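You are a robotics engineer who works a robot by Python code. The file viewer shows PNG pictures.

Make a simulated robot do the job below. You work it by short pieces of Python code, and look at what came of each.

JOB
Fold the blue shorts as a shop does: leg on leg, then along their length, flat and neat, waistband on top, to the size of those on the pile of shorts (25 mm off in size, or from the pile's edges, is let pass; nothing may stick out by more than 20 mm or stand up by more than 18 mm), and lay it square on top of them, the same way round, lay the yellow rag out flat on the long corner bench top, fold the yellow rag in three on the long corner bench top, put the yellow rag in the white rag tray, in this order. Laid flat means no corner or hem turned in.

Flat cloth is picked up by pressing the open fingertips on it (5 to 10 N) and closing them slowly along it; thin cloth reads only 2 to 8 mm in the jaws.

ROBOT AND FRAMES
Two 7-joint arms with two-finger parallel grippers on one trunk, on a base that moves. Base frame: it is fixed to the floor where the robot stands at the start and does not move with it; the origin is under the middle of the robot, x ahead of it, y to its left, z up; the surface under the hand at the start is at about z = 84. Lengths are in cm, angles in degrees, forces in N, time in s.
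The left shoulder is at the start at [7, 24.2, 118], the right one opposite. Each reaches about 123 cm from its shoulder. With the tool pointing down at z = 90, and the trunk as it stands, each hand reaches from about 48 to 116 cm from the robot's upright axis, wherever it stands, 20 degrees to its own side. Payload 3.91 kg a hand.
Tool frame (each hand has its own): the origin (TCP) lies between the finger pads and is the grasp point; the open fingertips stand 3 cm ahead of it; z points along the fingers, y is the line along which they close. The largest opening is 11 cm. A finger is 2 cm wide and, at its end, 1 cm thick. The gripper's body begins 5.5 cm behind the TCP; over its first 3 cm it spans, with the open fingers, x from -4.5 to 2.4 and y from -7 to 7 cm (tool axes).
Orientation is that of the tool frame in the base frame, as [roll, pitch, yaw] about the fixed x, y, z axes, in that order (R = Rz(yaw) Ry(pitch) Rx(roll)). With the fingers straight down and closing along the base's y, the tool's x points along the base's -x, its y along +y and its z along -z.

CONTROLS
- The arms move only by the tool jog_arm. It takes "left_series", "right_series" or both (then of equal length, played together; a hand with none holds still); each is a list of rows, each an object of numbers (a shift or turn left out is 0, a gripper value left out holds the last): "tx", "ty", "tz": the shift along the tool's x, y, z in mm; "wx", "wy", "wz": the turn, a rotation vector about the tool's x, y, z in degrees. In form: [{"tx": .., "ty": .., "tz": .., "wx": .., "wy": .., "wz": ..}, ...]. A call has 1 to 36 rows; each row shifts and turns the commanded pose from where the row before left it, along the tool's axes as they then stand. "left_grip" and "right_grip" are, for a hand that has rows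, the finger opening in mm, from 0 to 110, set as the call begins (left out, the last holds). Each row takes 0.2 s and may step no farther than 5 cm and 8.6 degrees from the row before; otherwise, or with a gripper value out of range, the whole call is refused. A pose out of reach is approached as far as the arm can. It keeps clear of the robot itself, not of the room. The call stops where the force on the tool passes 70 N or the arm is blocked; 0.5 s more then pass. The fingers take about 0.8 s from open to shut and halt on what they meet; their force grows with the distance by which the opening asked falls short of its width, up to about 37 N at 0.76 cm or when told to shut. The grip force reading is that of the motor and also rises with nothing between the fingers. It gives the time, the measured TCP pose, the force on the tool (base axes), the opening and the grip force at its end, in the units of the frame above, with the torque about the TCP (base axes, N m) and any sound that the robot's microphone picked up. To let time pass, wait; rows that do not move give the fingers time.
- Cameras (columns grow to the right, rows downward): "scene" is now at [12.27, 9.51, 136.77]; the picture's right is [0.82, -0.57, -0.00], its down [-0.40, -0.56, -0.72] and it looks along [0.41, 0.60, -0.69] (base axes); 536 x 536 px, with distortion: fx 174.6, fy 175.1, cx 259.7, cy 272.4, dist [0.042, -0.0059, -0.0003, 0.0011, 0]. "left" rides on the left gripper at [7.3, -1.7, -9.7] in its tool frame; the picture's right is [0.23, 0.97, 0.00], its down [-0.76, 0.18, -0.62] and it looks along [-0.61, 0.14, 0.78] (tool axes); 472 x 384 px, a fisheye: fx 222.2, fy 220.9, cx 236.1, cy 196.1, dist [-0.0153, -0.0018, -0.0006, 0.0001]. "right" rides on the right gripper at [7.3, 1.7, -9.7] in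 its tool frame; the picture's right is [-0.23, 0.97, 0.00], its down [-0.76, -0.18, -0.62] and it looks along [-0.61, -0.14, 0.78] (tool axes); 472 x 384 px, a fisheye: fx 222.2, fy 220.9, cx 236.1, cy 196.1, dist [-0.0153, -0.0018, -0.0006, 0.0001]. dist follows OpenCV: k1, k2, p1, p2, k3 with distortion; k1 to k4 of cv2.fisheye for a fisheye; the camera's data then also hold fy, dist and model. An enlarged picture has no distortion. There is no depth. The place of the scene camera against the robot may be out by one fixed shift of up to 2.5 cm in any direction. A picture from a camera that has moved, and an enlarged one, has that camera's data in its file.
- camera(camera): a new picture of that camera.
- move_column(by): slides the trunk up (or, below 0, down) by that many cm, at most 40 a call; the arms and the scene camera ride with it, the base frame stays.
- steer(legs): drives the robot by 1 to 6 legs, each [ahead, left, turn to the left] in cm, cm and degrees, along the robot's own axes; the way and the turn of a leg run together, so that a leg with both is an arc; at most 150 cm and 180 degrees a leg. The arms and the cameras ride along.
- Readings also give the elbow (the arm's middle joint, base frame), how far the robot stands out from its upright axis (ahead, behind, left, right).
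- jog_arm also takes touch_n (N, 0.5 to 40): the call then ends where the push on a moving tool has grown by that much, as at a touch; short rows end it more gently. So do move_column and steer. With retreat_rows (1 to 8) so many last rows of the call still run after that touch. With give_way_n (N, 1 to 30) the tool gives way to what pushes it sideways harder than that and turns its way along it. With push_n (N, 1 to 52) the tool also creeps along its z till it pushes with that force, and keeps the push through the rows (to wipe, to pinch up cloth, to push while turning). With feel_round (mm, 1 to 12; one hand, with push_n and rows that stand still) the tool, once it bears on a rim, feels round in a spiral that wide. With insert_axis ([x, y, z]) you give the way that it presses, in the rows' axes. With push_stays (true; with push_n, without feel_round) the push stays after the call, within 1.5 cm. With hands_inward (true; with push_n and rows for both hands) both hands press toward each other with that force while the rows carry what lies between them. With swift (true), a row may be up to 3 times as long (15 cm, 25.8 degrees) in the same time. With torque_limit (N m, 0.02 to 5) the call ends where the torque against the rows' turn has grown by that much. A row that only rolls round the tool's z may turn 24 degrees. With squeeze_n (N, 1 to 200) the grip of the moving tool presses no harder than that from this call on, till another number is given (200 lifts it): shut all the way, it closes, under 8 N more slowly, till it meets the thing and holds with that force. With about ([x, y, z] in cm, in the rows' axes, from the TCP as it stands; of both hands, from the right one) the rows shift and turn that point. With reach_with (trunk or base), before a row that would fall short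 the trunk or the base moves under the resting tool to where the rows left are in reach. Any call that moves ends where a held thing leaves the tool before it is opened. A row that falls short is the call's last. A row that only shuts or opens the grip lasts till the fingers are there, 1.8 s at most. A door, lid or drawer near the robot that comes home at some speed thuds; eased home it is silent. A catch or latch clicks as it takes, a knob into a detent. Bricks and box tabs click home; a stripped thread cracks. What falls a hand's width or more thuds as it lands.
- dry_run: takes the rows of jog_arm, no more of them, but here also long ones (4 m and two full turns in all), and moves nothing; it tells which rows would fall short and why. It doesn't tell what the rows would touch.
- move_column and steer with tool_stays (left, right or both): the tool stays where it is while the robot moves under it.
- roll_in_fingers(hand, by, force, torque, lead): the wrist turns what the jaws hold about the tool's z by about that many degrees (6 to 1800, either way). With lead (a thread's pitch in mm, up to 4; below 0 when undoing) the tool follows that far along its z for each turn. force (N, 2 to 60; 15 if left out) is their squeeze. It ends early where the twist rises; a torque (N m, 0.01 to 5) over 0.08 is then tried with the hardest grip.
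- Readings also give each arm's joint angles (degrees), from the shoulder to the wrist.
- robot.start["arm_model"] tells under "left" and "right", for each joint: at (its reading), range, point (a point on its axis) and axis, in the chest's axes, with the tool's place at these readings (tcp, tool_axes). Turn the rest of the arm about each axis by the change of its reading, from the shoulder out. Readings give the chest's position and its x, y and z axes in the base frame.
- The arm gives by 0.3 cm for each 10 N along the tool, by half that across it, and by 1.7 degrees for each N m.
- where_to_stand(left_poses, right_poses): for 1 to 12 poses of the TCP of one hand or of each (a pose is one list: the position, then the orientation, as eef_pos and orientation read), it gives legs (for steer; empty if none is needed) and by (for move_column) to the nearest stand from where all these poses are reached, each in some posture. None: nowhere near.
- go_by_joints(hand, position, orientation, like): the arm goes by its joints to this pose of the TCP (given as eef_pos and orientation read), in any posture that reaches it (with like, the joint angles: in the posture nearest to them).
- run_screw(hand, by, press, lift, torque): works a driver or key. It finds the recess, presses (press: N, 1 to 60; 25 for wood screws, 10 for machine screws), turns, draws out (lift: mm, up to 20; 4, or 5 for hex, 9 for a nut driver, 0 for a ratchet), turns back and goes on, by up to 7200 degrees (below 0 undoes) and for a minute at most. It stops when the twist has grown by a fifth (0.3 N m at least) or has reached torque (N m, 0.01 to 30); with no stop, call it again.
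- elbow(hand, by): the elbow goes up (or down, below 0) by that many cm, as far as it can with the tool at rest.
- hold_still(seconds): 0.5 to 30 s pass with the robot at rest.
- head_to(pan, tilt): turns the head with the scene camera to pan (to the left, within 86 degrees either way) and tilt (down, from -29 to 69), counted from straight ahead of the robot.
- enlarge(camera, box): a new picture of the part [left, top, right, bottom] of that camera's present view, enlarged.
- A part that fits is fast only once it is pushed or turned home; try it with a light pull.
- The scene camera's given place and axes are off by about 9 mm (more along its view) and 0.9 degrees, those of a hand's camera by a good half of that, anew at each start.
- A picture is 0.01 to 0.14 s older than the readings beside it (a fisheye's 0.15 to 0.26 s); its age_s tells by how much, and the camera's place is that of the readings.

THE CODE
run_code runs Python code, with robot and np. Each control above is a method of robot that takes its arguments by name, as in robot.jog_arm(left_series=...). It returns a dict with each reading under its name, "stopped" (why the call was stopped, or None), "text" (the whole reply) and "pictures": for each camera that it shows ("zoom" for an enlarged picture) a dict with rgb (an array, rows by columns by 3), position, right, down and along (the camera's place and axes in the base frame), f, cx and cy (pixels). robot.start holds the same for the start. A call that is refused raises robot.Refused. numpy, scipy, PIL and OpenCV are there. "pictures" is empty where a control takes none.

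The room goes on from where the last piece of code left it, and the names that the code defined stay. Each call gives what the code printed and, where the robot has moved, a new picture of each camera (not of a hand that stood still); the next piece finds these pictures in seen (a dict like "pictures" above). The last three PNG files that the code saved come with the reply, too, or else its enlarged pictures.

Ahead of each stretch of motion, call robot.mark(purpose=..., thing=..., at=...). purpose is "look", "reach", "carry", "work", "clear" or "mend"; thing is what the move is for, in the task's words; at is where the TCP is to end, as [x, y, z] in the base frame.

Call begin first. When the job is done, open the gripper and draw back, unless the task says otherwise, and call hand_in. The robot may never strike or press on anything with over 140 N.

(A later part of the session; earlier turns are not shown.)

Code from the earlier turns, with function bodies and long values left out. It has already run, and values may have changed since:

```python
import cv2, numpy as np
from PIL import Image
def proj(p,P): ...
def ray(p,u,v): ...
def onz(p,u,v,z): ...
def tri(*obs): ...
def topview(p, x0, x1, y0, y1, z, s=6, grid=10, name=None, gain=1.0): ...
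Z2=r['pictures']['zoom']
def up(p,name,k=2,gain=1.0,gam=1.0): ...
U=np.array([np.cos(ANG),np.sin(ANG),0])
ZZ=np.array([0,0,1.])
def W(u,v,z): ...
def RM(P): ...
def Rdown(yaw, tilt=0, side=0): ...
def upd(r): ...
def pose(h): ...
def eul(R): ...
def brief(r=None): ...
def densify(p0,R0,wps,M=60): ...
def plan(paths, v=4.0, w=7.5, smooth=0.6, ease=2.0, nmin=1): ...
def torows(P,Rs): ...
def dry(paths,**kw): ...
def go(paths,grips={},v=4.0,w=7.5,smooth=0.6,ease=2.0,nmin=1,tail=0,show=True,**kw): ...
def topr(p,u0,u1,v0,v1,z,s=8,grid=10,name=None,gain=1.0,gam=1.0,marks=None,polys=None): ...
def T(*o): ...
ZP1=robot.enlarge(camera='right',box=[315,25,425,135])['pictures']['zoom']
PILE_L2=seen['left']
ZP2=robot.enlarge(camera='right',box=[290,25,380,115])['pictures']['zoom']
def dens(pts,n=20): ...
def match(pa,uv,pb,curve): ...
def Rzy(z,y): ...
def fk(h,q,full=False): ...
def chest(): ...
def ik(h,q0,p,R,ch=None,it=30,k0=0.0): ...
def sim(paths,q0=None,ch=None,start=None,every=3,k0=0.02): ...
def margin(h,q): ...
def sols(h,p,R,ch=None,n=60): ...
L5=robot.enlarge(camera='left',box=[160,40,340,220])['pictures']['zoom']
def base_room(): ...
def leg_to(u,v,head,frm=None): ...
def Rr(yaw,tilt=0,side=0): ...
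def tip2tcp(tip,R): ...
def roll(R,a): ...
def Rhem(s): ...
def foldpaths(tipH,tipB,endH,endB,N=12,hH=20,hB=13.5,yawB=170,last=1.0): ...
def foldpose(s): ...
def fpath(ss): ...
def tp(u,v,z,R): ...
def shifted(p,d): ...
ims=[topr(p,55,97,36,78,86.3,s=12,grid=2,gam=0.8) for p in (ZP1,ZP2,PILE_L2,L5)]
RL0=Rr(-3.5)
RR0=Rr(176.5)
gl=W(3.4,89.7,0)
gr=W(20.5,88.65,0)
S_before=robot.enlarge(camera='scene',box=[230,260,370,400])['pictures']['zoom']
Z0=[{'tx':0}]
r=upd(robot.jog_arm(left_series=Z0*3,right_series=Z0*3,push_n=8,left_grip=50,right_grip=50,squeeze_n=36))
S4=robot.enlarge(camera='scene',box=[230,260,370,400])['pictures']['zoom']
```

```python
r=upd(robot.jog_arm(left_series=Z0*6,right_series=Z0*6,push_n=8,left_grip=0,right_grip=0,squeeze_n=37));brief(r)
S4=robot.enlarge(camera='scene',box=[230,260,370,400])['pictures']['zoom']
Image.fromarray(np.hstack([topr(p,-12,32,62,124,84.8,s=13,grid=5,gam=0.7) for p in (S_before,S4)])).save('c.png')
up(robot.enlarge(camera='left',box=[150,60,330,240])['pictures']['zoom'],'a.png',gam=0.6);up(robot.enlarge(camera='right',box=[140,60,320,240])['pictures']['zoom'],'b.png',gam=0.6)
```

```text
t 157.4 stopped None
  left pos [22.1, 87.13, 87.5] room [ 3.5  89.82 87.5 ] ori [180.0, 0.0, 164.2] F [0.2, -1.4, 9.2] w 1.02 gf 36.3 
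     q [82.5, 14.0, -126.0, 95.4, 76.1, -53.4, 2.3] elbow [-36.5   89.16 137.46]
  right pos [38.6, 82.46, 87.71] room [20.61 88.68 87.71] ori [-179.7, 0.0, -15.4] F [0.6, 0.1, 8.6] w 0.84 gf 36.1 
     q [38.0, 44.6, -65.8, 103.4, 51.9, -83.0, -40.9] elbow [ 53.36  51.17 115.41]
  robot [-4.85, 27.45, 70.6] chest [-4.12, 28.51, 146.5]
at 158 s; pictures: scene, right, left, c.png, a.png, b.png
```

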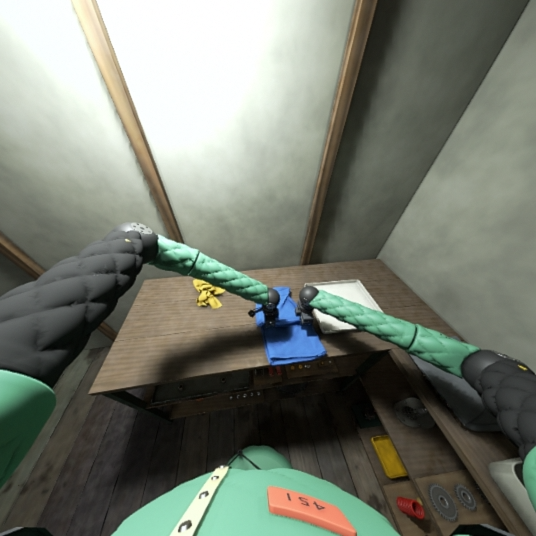

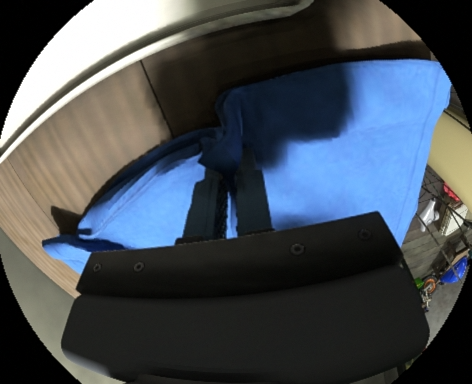

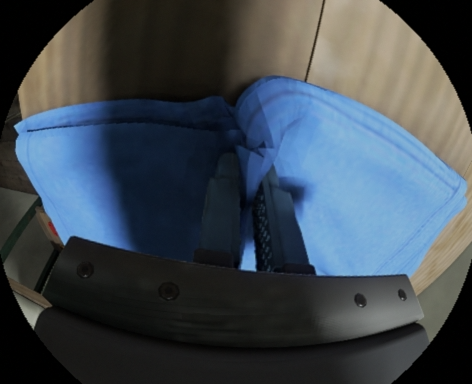

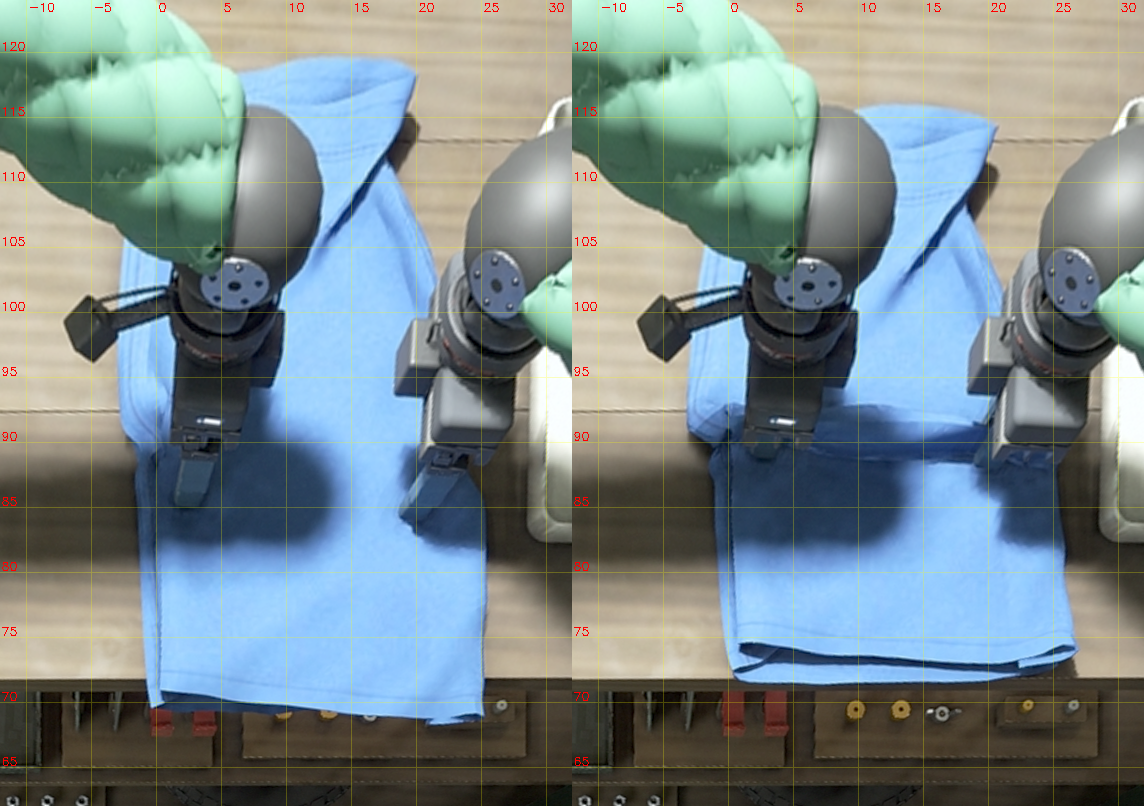

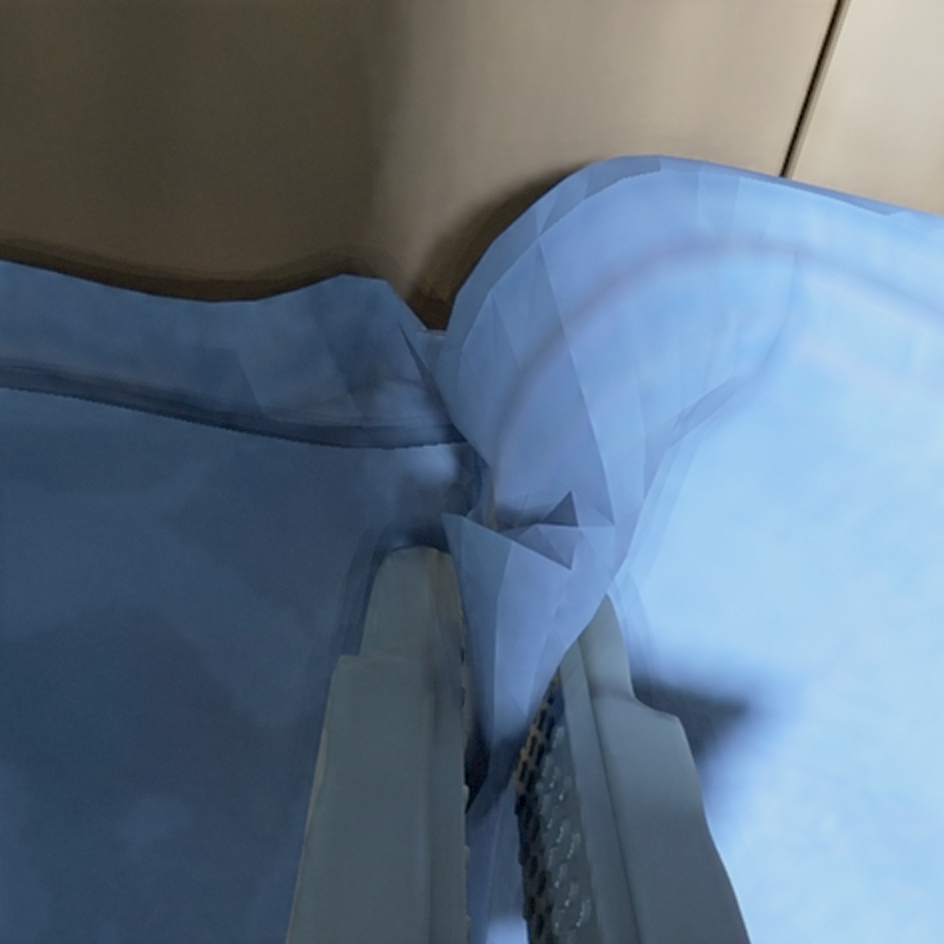

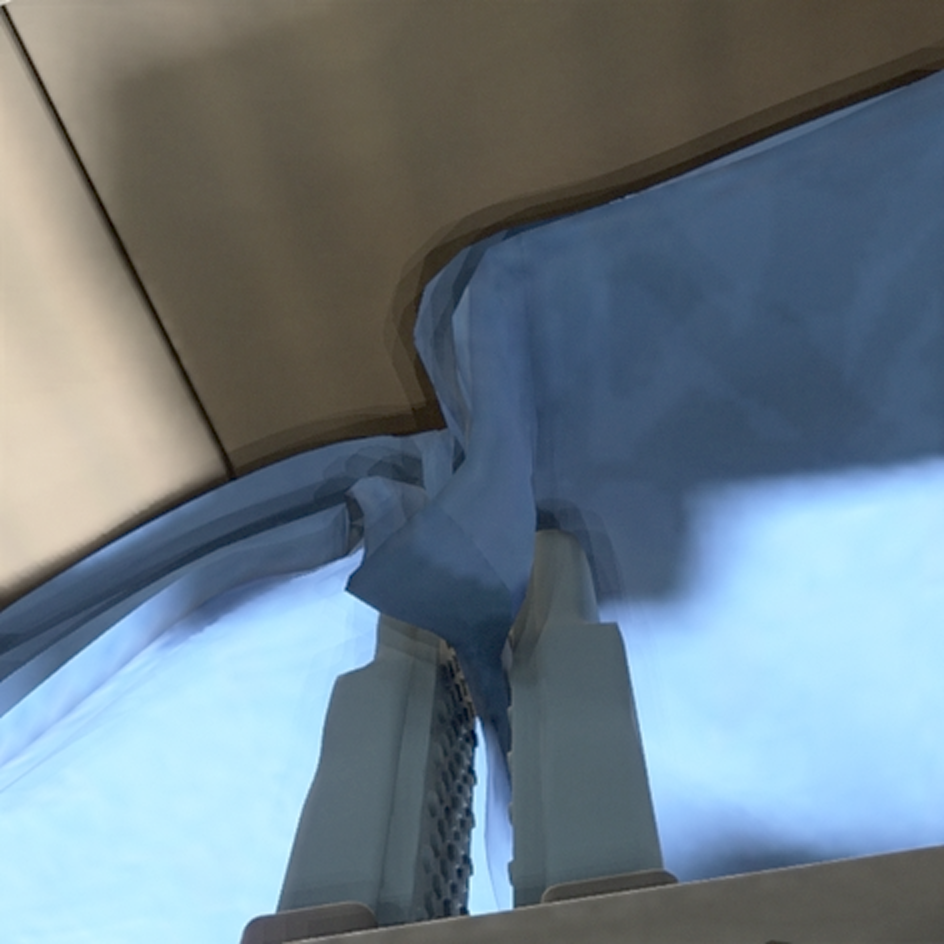

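```python
robot.mark(purpose='work',thing='blue shorts (fold along their length by lifting the fold line)',at=[float(x) for x in W(3.5,89.8,119)])
pL,RL=pose('left');pR,RR=pose('right');GL=pL.copy();GR=pR.copy()
r=go({'left':[(pL+ZZ*10,RL)],'right':[(pR+ZZ*10,RR)]},v=1.6)
up(robot.enlarge(camera='scene',box=[230,260,370,400])['pictures']['zoom'],'c.png',gam=0.7)
up(robot.enlarge(camera='left',box=[120,30,360,270])['pictures']['zoom'],'a.png',gam=0.6);up(robot.enlarge(camera='right',box=[110,30,350,270])['pictures']['zoom'],'b.png',gam=0.6)
```

```text
t 159.9 stopped None
  left pos [22.11, 87.1, 97.22] room [ 3.52 89.79 97.22] ori [-179.9, 0.0, 164.2] F [0.9, 0.7, -0.7] w 0.84 gf 36.7 
     q [89.4, 16.6, -123.2, 102.8, 80.4, -57.5, 3.0] elbow [-38.96  89.66 143.86]
  right pos [38.61, 82.4, 97.24] room [20.63 88.63 97.24] ori [180.0, 0.1, -15.4] F [-0.6, -0.3, 0.2] w 0.77 gf 33.7 
     q [41.8, 47.2, -62.8, 110.8, 57.0, -90.2, -38.5] elbow [ 55.67  52.01 118.54]
  robot [-4.85, 27.45, 70.6] chest [-3.84, 28.67, 146.59]
at 160 s; pictures: scene, right, left, c.png, a.png, b.png
```

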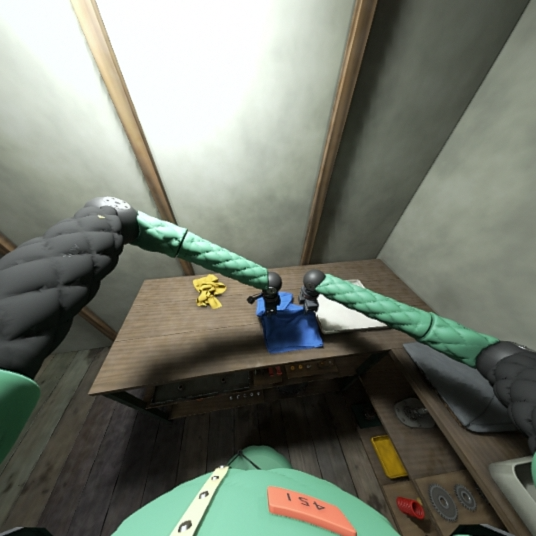

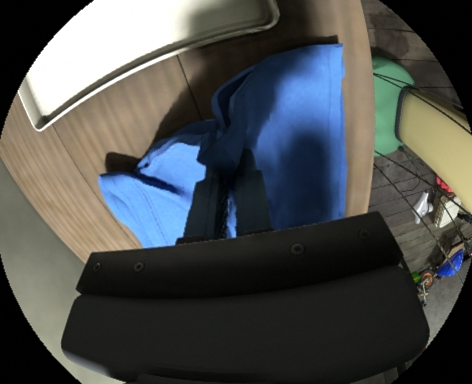

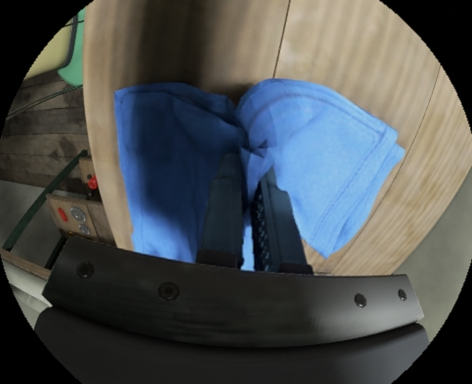

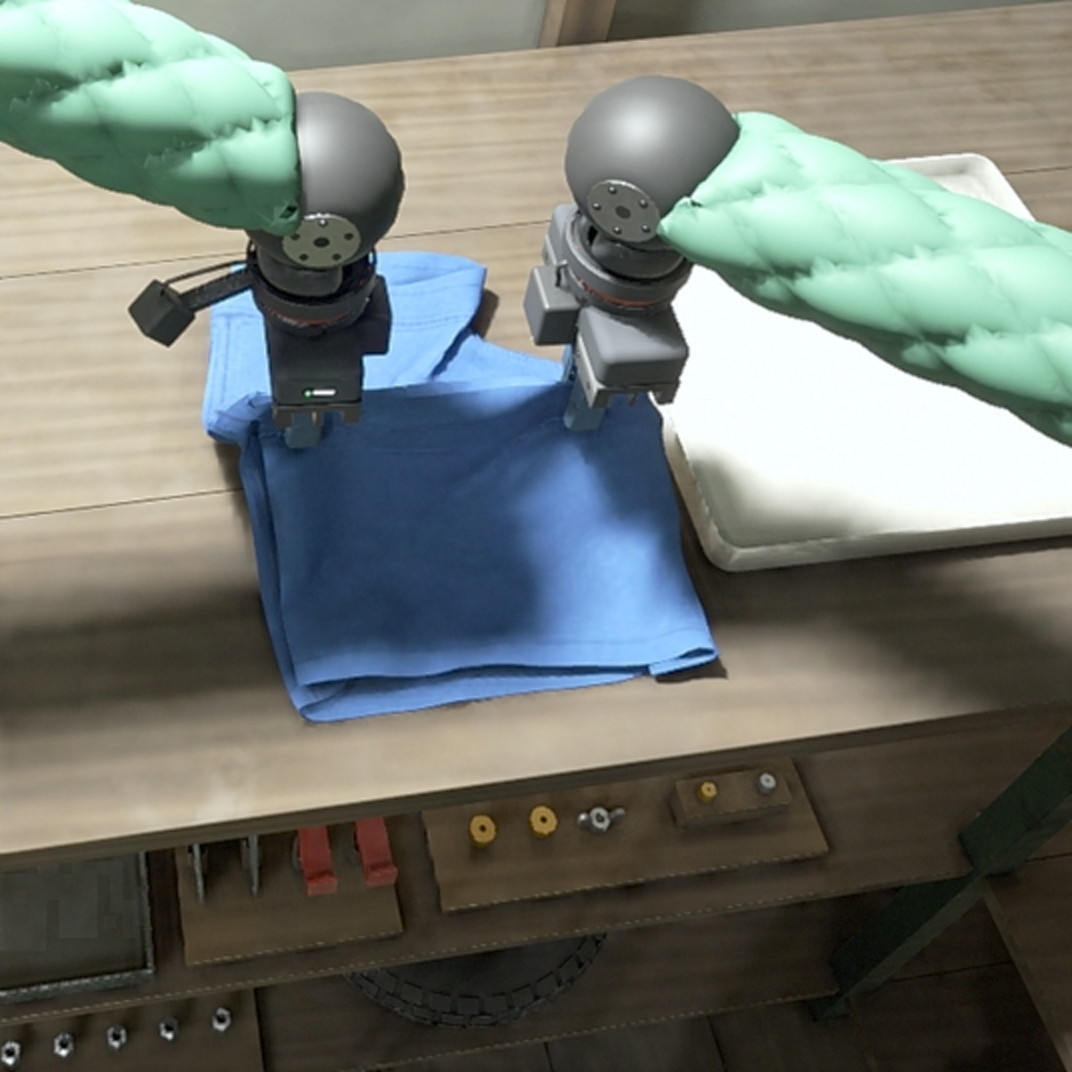

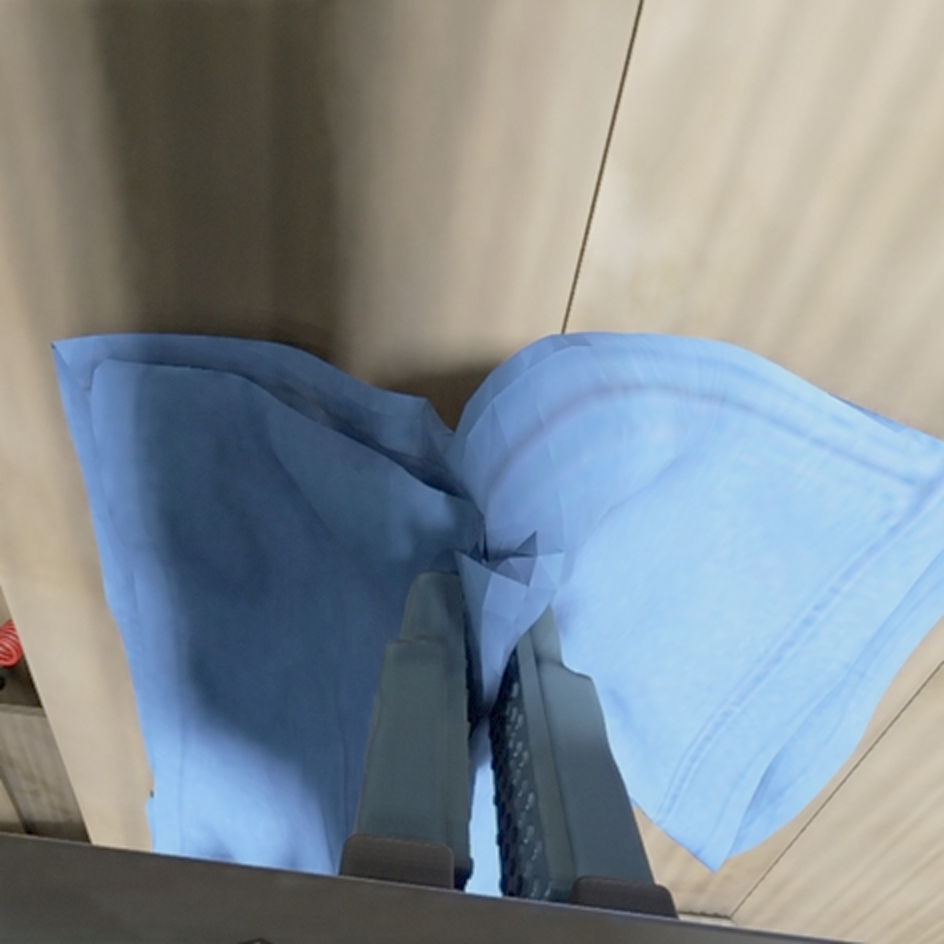

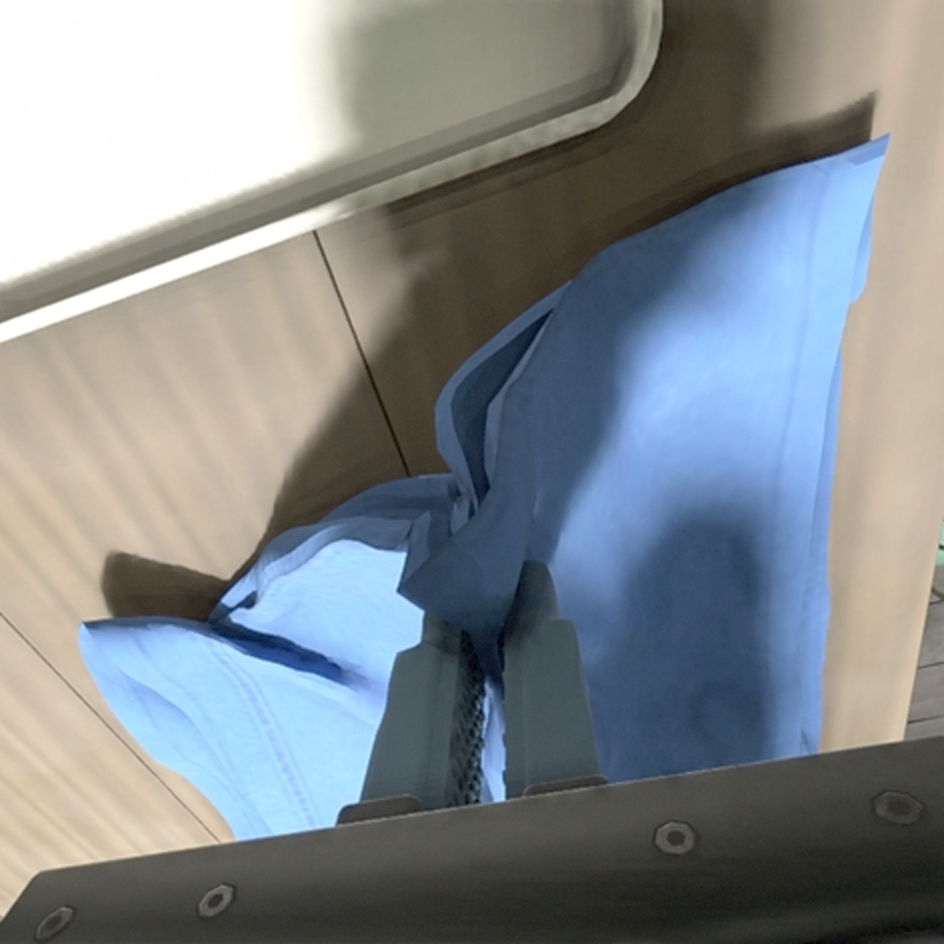

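```python
def inrobot(ah,lf,z,frm=None):
    u0,v0,h0=frm or base_room();a=np.radians(h0);return W(u0+ah*np.cos(a)-lf*np.sin(a),v0+ah*np.sin(a)+lf*np.cos(a),z)
STN=(4,32,14)
# where the hands must be now so that the drive leaves them over the pile
def carry_pose(u,v,z,yaw,stn=STN):
    a=np.radians(stn[2]);du,dv=u-stn[0],v-stn[1]
    return inrobot(du*np.cos(a)+dv*np.sin(a),-du*np.sin(a)+dv*np.cos(a),z),Rr(yaw+base_room()[2]-stn[2])
gap=np.linalg.norm((GL-GR)[:2]);print(gap)
cl=carry_pose(72,65.6,120,-90);cr=carry_pose(72,65.6-gap-0.3,120,90)
print(RM(cl[0]),RM(cr[0]))
pl={'left':[(GL+ZZ*28,RL),cl],'right':[(GR+ZZ*28,RR),cr]}
d=dry(pl,v=2.4)
if 'every row' in d['text']:
    r=go(pl,v=2.4,w=5,smooth=1.2)
    up(robot.enlarge(camera='scene',box=[160,220,340,400])['pictures']['zoom'],'c.png',gam=0.7)
    up(robot.enlarge(camera='left',box=[120,30,360,270])['pictures']['zoom'],'a.png',gam=0.6);up(robot.enlarge(camera='right',box=[110,30,350,270])['pictures']['zoom'],'b.png',gam=0.6)
```

```text
17.148145672346033
[-16.92 101.41 120.  ] [ -0.68  95.05 120.  ]
20 rows: every row is in reach
t 164.5 stopped None
  left pos [4.2, 102.49, 119.91] room [-17.2  101.12 119.91] ori [179.8, -0.2, 146.8] F [2.0, -2.1, -1.5] w 0.8 gf 37.8 
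     q [105.4, 41.2, -117.6, 109.6, 94.5, -69.8, -38.8] elbow [-60.58  81.6  156.55]
  right pos [18.89, 93.2, 119.94] room [ -0.9   95.09 119.94] ori [179.9, -0.1, -33.6] F [-1.4, 1.4, -1.2] w 0.76 gf 32.9 
     q [68.5, 28.5, -72.1, 109.3, 73.7, -102.5, 0.0] elbow [ 43.16  72.6  130.11]
  robot [-4.85, 27.45, 70.6] chest [-4.24, 28.85, 146.81]
at 166 s; pictures: scene, right, left, c.png, a.png, b.png
```

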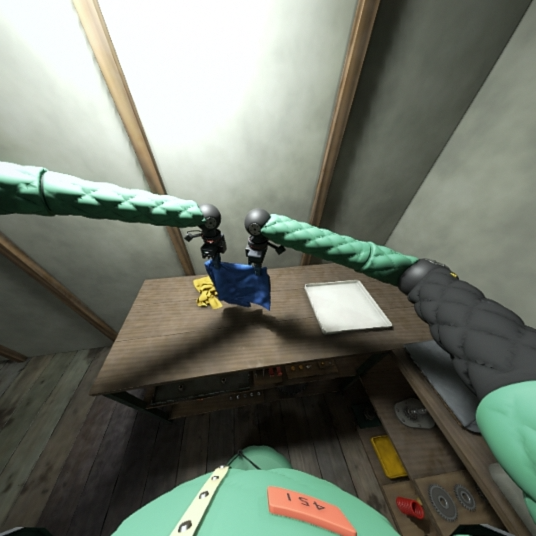

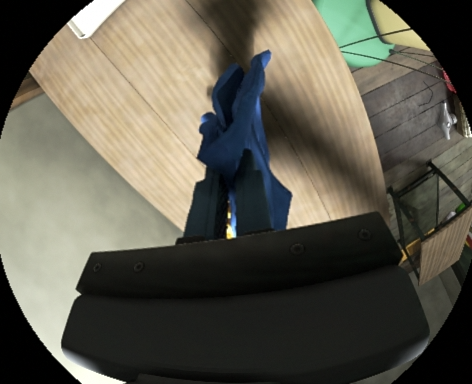

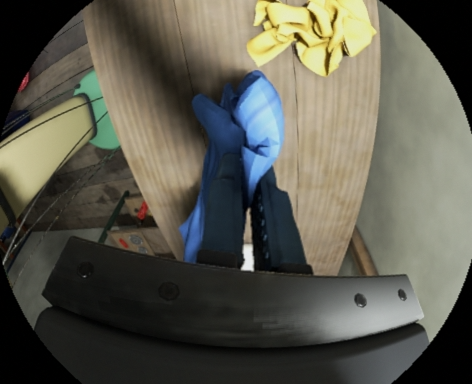

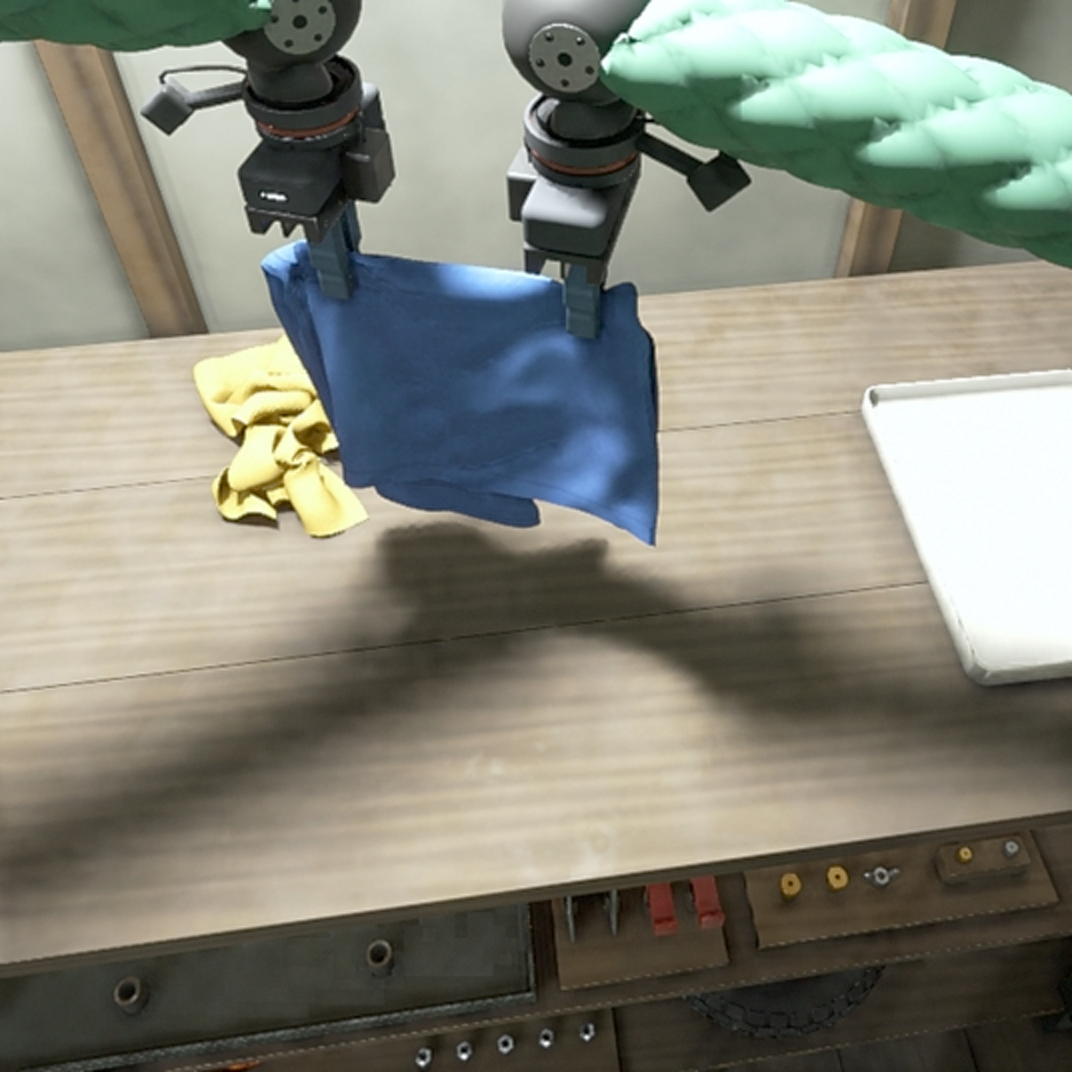

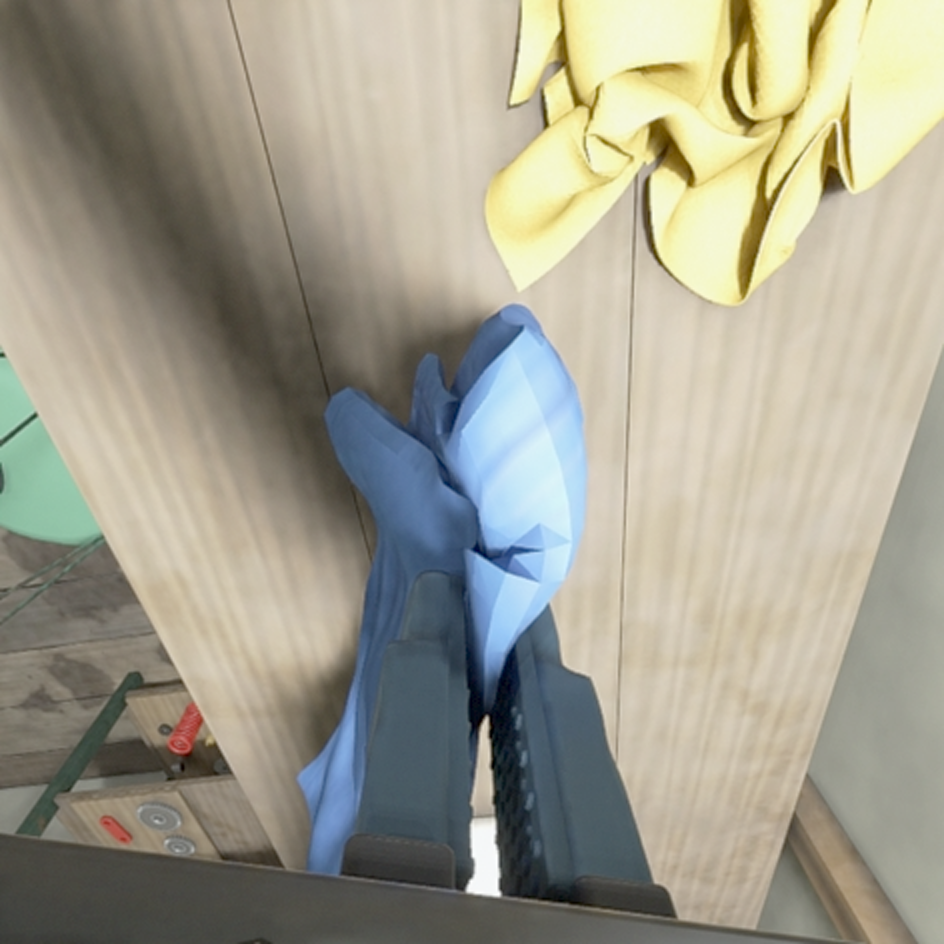

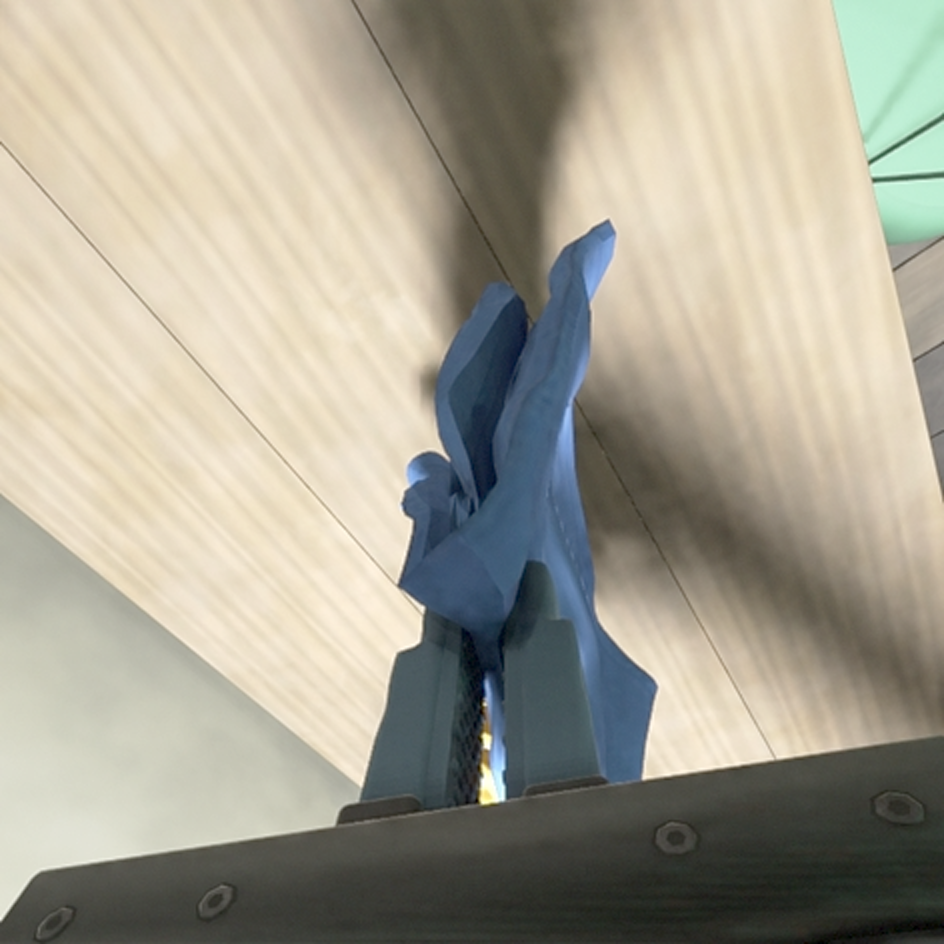

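```python
robot.mark(purpose='carry',thing='blue shorts (to the pile of shorts)',at=[float(x) for x in W(62.5,65.6,90.5)])
lg=leg_to(*STN);print(lg)
r=upd(robot.steer(legs=[lg]));brief(r);print(base_room())
PL=robot.camera(camera='left')['pictures']['left'];PR=robot.camera(camera='right')['pictures']['right'];PS=robot.enlarge(camera='scene',box=[150,230,330,410])['pictures']['zoom']
Image.fromarray(np.hstack([topr(p,52,100,32,82,86.3,s=9,grid=2,gam=0.8) for p in (PL,PR,PS)])).save('a.png')
up(PS,'b.png',gam=0.7)
```

```text
[15.1, -7.11, -68.6]
t 170.3 stopped None
  left pos [83.51, 52.64, 119.85] room [ 70.74  68.85 119.85] ori [179.7, -0.1, 80.4] F [-1.8, -1.9, -1.0] w 0.75 gf 35.2 
     q [105.4, 41.2, -117.6, 109.6, 94.6, -69.8, -38.8] elbow [ 35.46 100.91 156.31]
  right pos [80.77, 35.46, 119.87] room [ 71.63  51.48 119.87] ori [179.9, -0.2, -99.9] F [0.5, 2.1, -1.5] w 0.72 gf 32.2 
     q [68.4, 28.5, -72.1, 109.2, 73.7, -102.5, -0.2] elbow [ 68.59   1.81 129.77]
  robot [10.85, 30.86, 4.3] chest [12.69, 30.86, 146.71]
(np.float64(4.196746689325738), np.float64(32.44147680401793), 16.3)
at 171 s; pictures: scene, right, left, a.png, b.png
```

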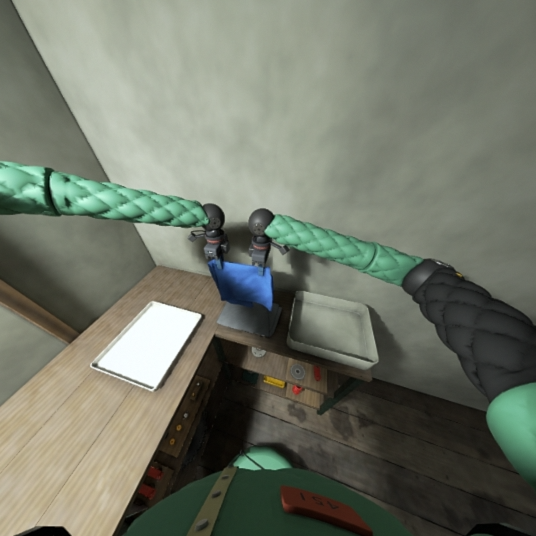

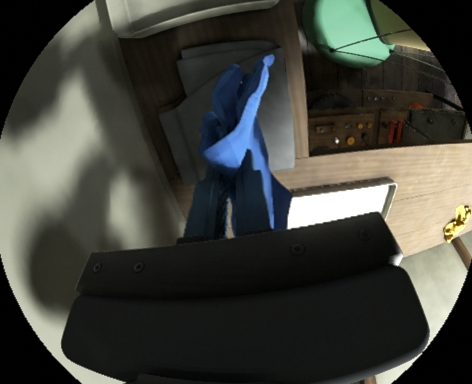

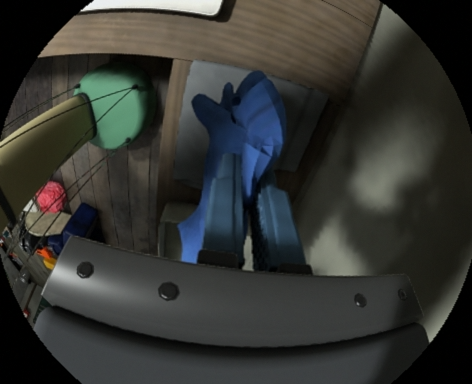

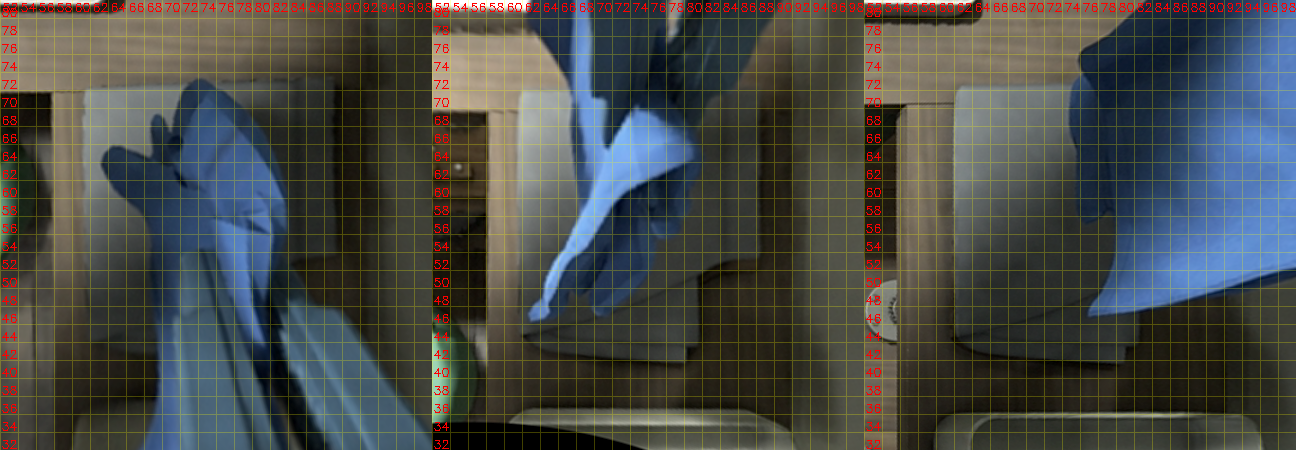

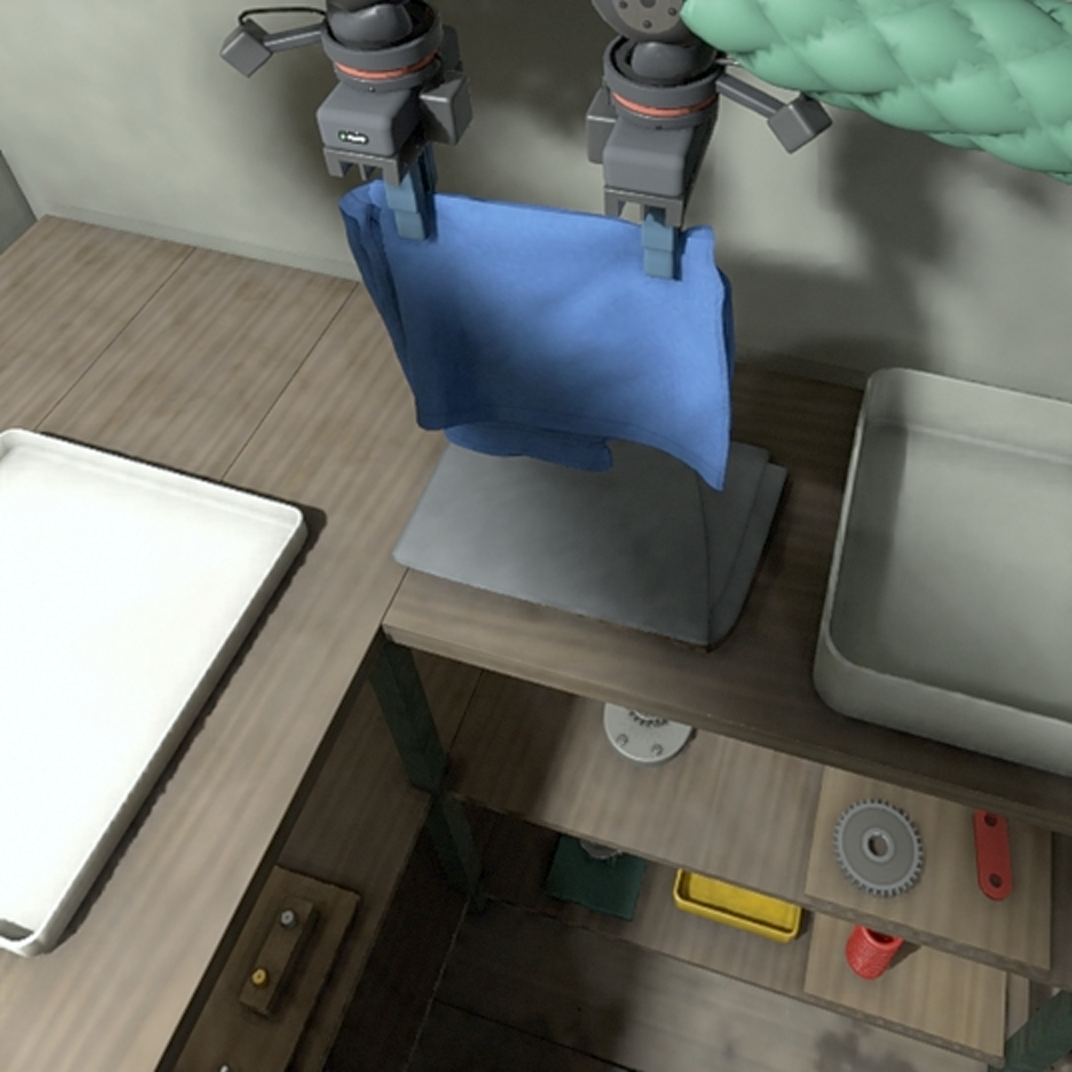

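```python
ZL=robot.enlarge(camera='left',box=[170,50,330,210])['pictures']['zoom'];ZR=robot.enlarge(camera='right',box=[160,35,320,195])['pictures']['zoom']
up(ZL,'a.png',gam=0.55);up(ZR,'b.png',gam=0.55)
pL,RL=pose('left');pR,RR=pose('right')
print('tips in scene',proj(PS,pL+3*RL[:,2]-U*1.3)*2,proj(PS,pR+3*RR[:,2]-U*1.3)*2)
print('hem outer',T((PS,722/2,488/2),(PR,271,55)))
print('hem inner',T((PS,420/2,425/2),(PL,196,99)))
print('fold left',T((PS,342/2,203/2),(PL,254,72)))
print('pile nl',T((PS,394/2,553/2),(PL,192,61)),T((PS,394/2,553/2),(PR,294,167)))
for uv in [(610,468),(447,440),(712,230),(733,300),(342,203),(385,182)]:
    d=ray(PS,uv[0]/2,uv[1]/2);o=PS['position'];t=(72-o@U)/(d@U);print(uv,RM(o+d*t))
```

```text
tips in scene [409.01 244.04] [652.49 283.69]
hem outer (array([ 66.18,  45.27, 101.88]), [0.26, 0.26])
hem inner (array([ 65.55,  68.54, 101.72]), [0.07, 0.07])
fold left (array([ 70.23,  74.69, 118.34]), [0.53, 0.53])
pile nl (array([61.86, 71.77, 87.85]), [0.26, 0.26]) (array([62.04, 71.42, 87.57]), [0.26, 0.26])
(610, 468) [72.   55.64 92.61]
(447, 440) [72.   70.8  90.97]
(712, 230) [ 72.    47.95 121.08]
(733, 300) [ 72.    46.24 115.18]
(342, 203) [ 72.    75.37 117.04]
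(385, 182) [ 72.    71.41 119.85]
at 173 s; pictures: a.png, b.png
```

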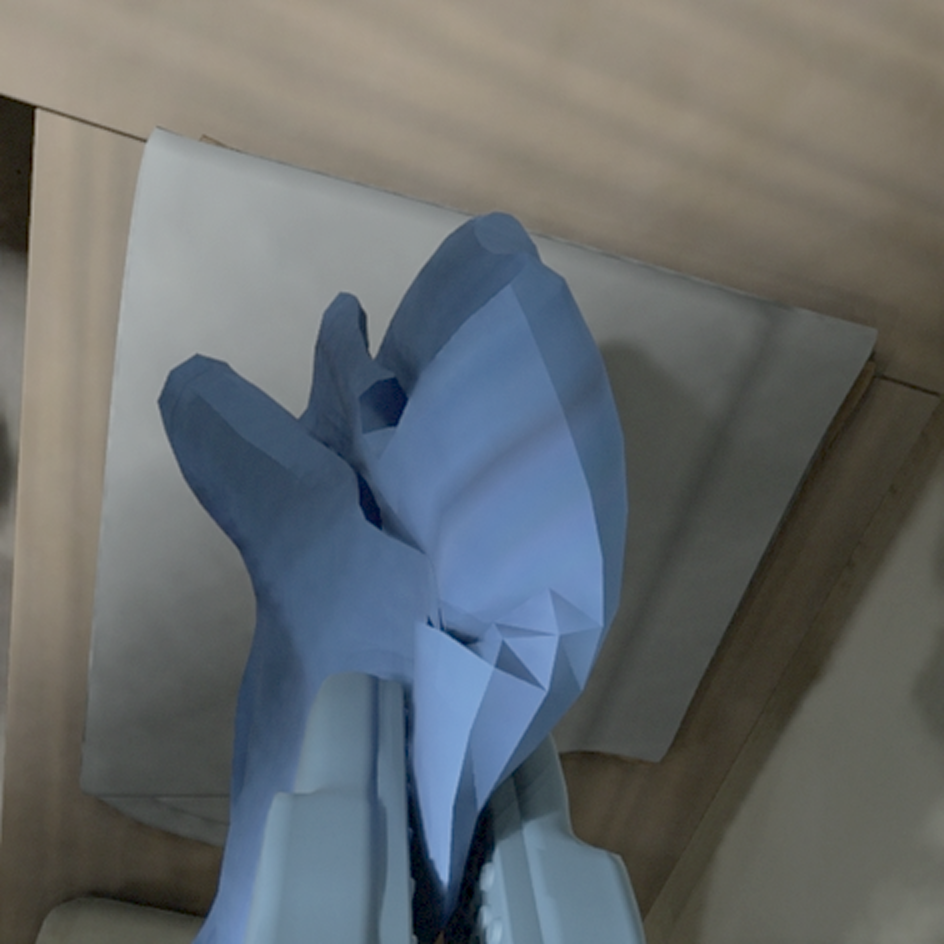

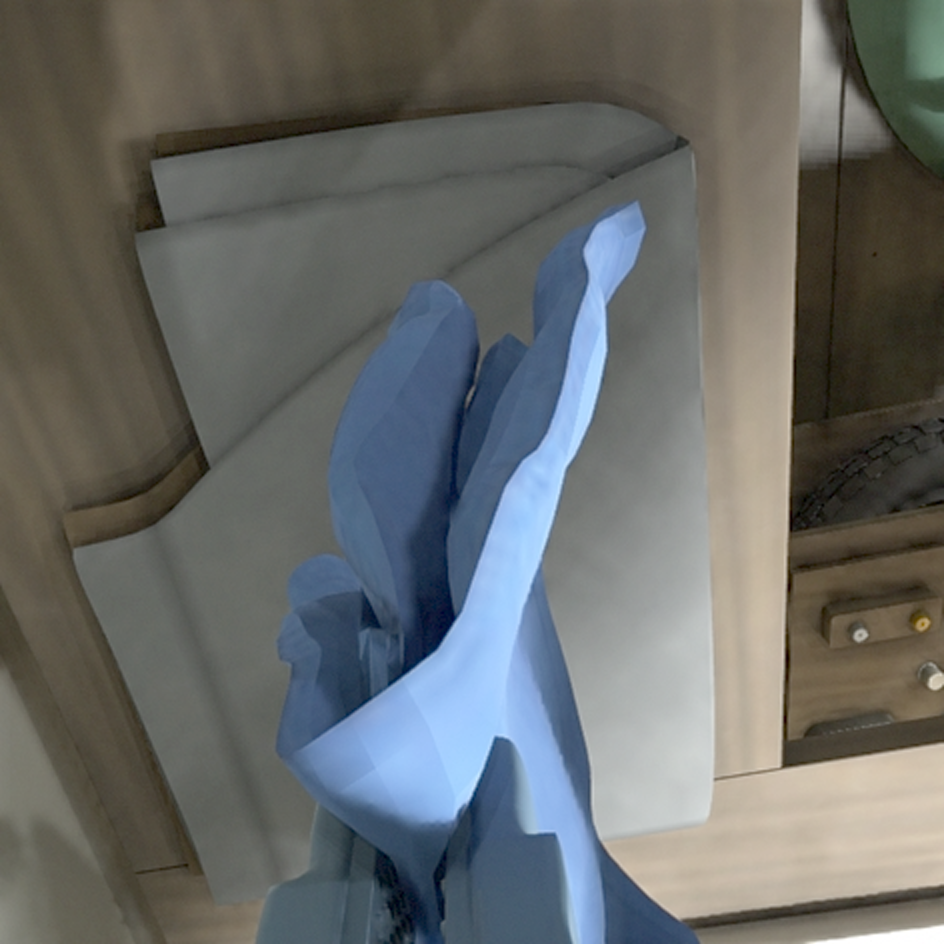

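```python
def Rl(t): return Rr(-90,0,t)    # left hand at the pile: fingers lean toward +u
def Rq(t): return Rr(90,0,-t)
print(RM(Rl(65)[:,2]),RM(Rq(65)[:,2]))
vL,vR=66.3,49.05
def both(u,z,t,dv=0): return tp(u,vL+dv,z,Rl(t)),tp(u,vR+dv,z,Rq(t))
def bpath(L): 
    o=[both(*a) for a in L];return {'left':[x[0] for x in o],'right':[x[1] for x in o]}
full=bpath([(85,114.5,60),(87,109,62),(82,101.5,65),(72,92,65),(64.8,88.5,65)])
d=dry(full,v=2.4,w=6);_=sim(full)
if 'every row' in d['text']:
    r=go(bpath([(85,114.5,60)]),v=1.8,w=5,squeeze_n=200)
    PS=robot.enlarge(camera='scene',box=[170,230,310,370])['pictures']['zoom'];up(PS,'c.png',gam=0.7)
    PL=robot.camera(camera='left')['pictures']['left'];PR=robot.camera(camera='right')['pictures']['right'];up(PL,'a.png',gam=0.6);up(PR,'b.png',gam=0.6)
```

```text
[ 0.91  0.   -0.42] [ 0.91 -0.   -0.42]
28 rows: every row is in reach
left 0.0 err 0.0 [ 104.   42. -117.  109.   94.  -70.  -40.] elbow [ 36. 101. 155.] wrist [ 71.  69. 139.]
left 1.0 err 0.0 [  84.   44. -107.  111.   13.  -50.   -1.] elbow [ 35. 102. 141.] wrist [ 66.  66. 126.]
left 2.0 err 0.0 [  76.   42. -102.  106.    5.  -48.   -1.] elbow [ 35. 101. 136.] wrist [ 68.  66. 119.]
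left 3.0 err 0.0 [ 65.  44. -98. 107.  -9. -49.   4.] elbow [ 31. 101. 128.] wrist [ 62.  66. 111.]
left 4.0 err 0.0 [ 52.  48. -97. 110. -24. -51.   9.] elbow [ 24. 102. 122.] wrist [ 52.  66. 101.]
left 5.0 err 0.0 [ 44.  51. -95. 113. -32. -52.  11.] elbow [ 18. 103. 120.] wrist [45. 66. 98.]
right 0.0 err 0.0 [  70.   28.  -75.  108.   75. -101.   -0.] elbow [ 70.   2. 131.] wrist [ 72.  52. 139.]
right 1.0 err 0.0 [ 76.  31. -98. 112.  14. -93.  13.] elbow [ 70.   0. 134.] wrist [ 66.  49. 126.]
right 2.0 err 0.0 [ 72.  30. -99. 107.   8. -90.  14.] elbow [ 70.   0. 131.] wrist [ 68.  49. 119.]
right 3.0 err 0.0 [  64.   29. -100.  107.   -3.  -93.   16.] elbow [ 67.   1. 124.] wrist [ 62.  49. 111.]
right 4.0 err 0.0 [ 50.  26. -98. 107. -15. -97.  17.] elbow [ 61.   1. 114.] wrist [ 52.  49. 101.]
right 5.0 err 0.0 [ 35.  25. -89. 108. -28. -98.  10.] elbow [ 52.   0. 105.] wrist [45. 49. 98.]
t 177.2 stopped None
  left pos [94.35, 47.62, 116.12] room [ 82.39  66.2  116.12] ori [120.4, -0.1, 77.7] F [-0.3, -3.3, -1.6] w 0.74 gf 33.7 
     q [87.2, 43.1, -110.0, 112.2, 12.7, -50.7, 1.1] elbow [ 35.04 102.32 143.87]
  right pos [90.88, 30.61, 116.08] room [ 82.53  48.84 116.08] ori [-120.4, -0.1, -101.7] F [0.0, 4.1, -1.3] w 0.72 gf 32.2 
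     q [70.9, 32.4, -91.5, 113.3, 10.9, -94.4, 7.7] elbow [ 68.04  -1.37 131.5 ]
  robot [10.85, 30.87, 4.3] chest [12.56, 30.93, 146.91]
at 178 s; pictures: scene, right, left, c.png, a.png, b.png
```

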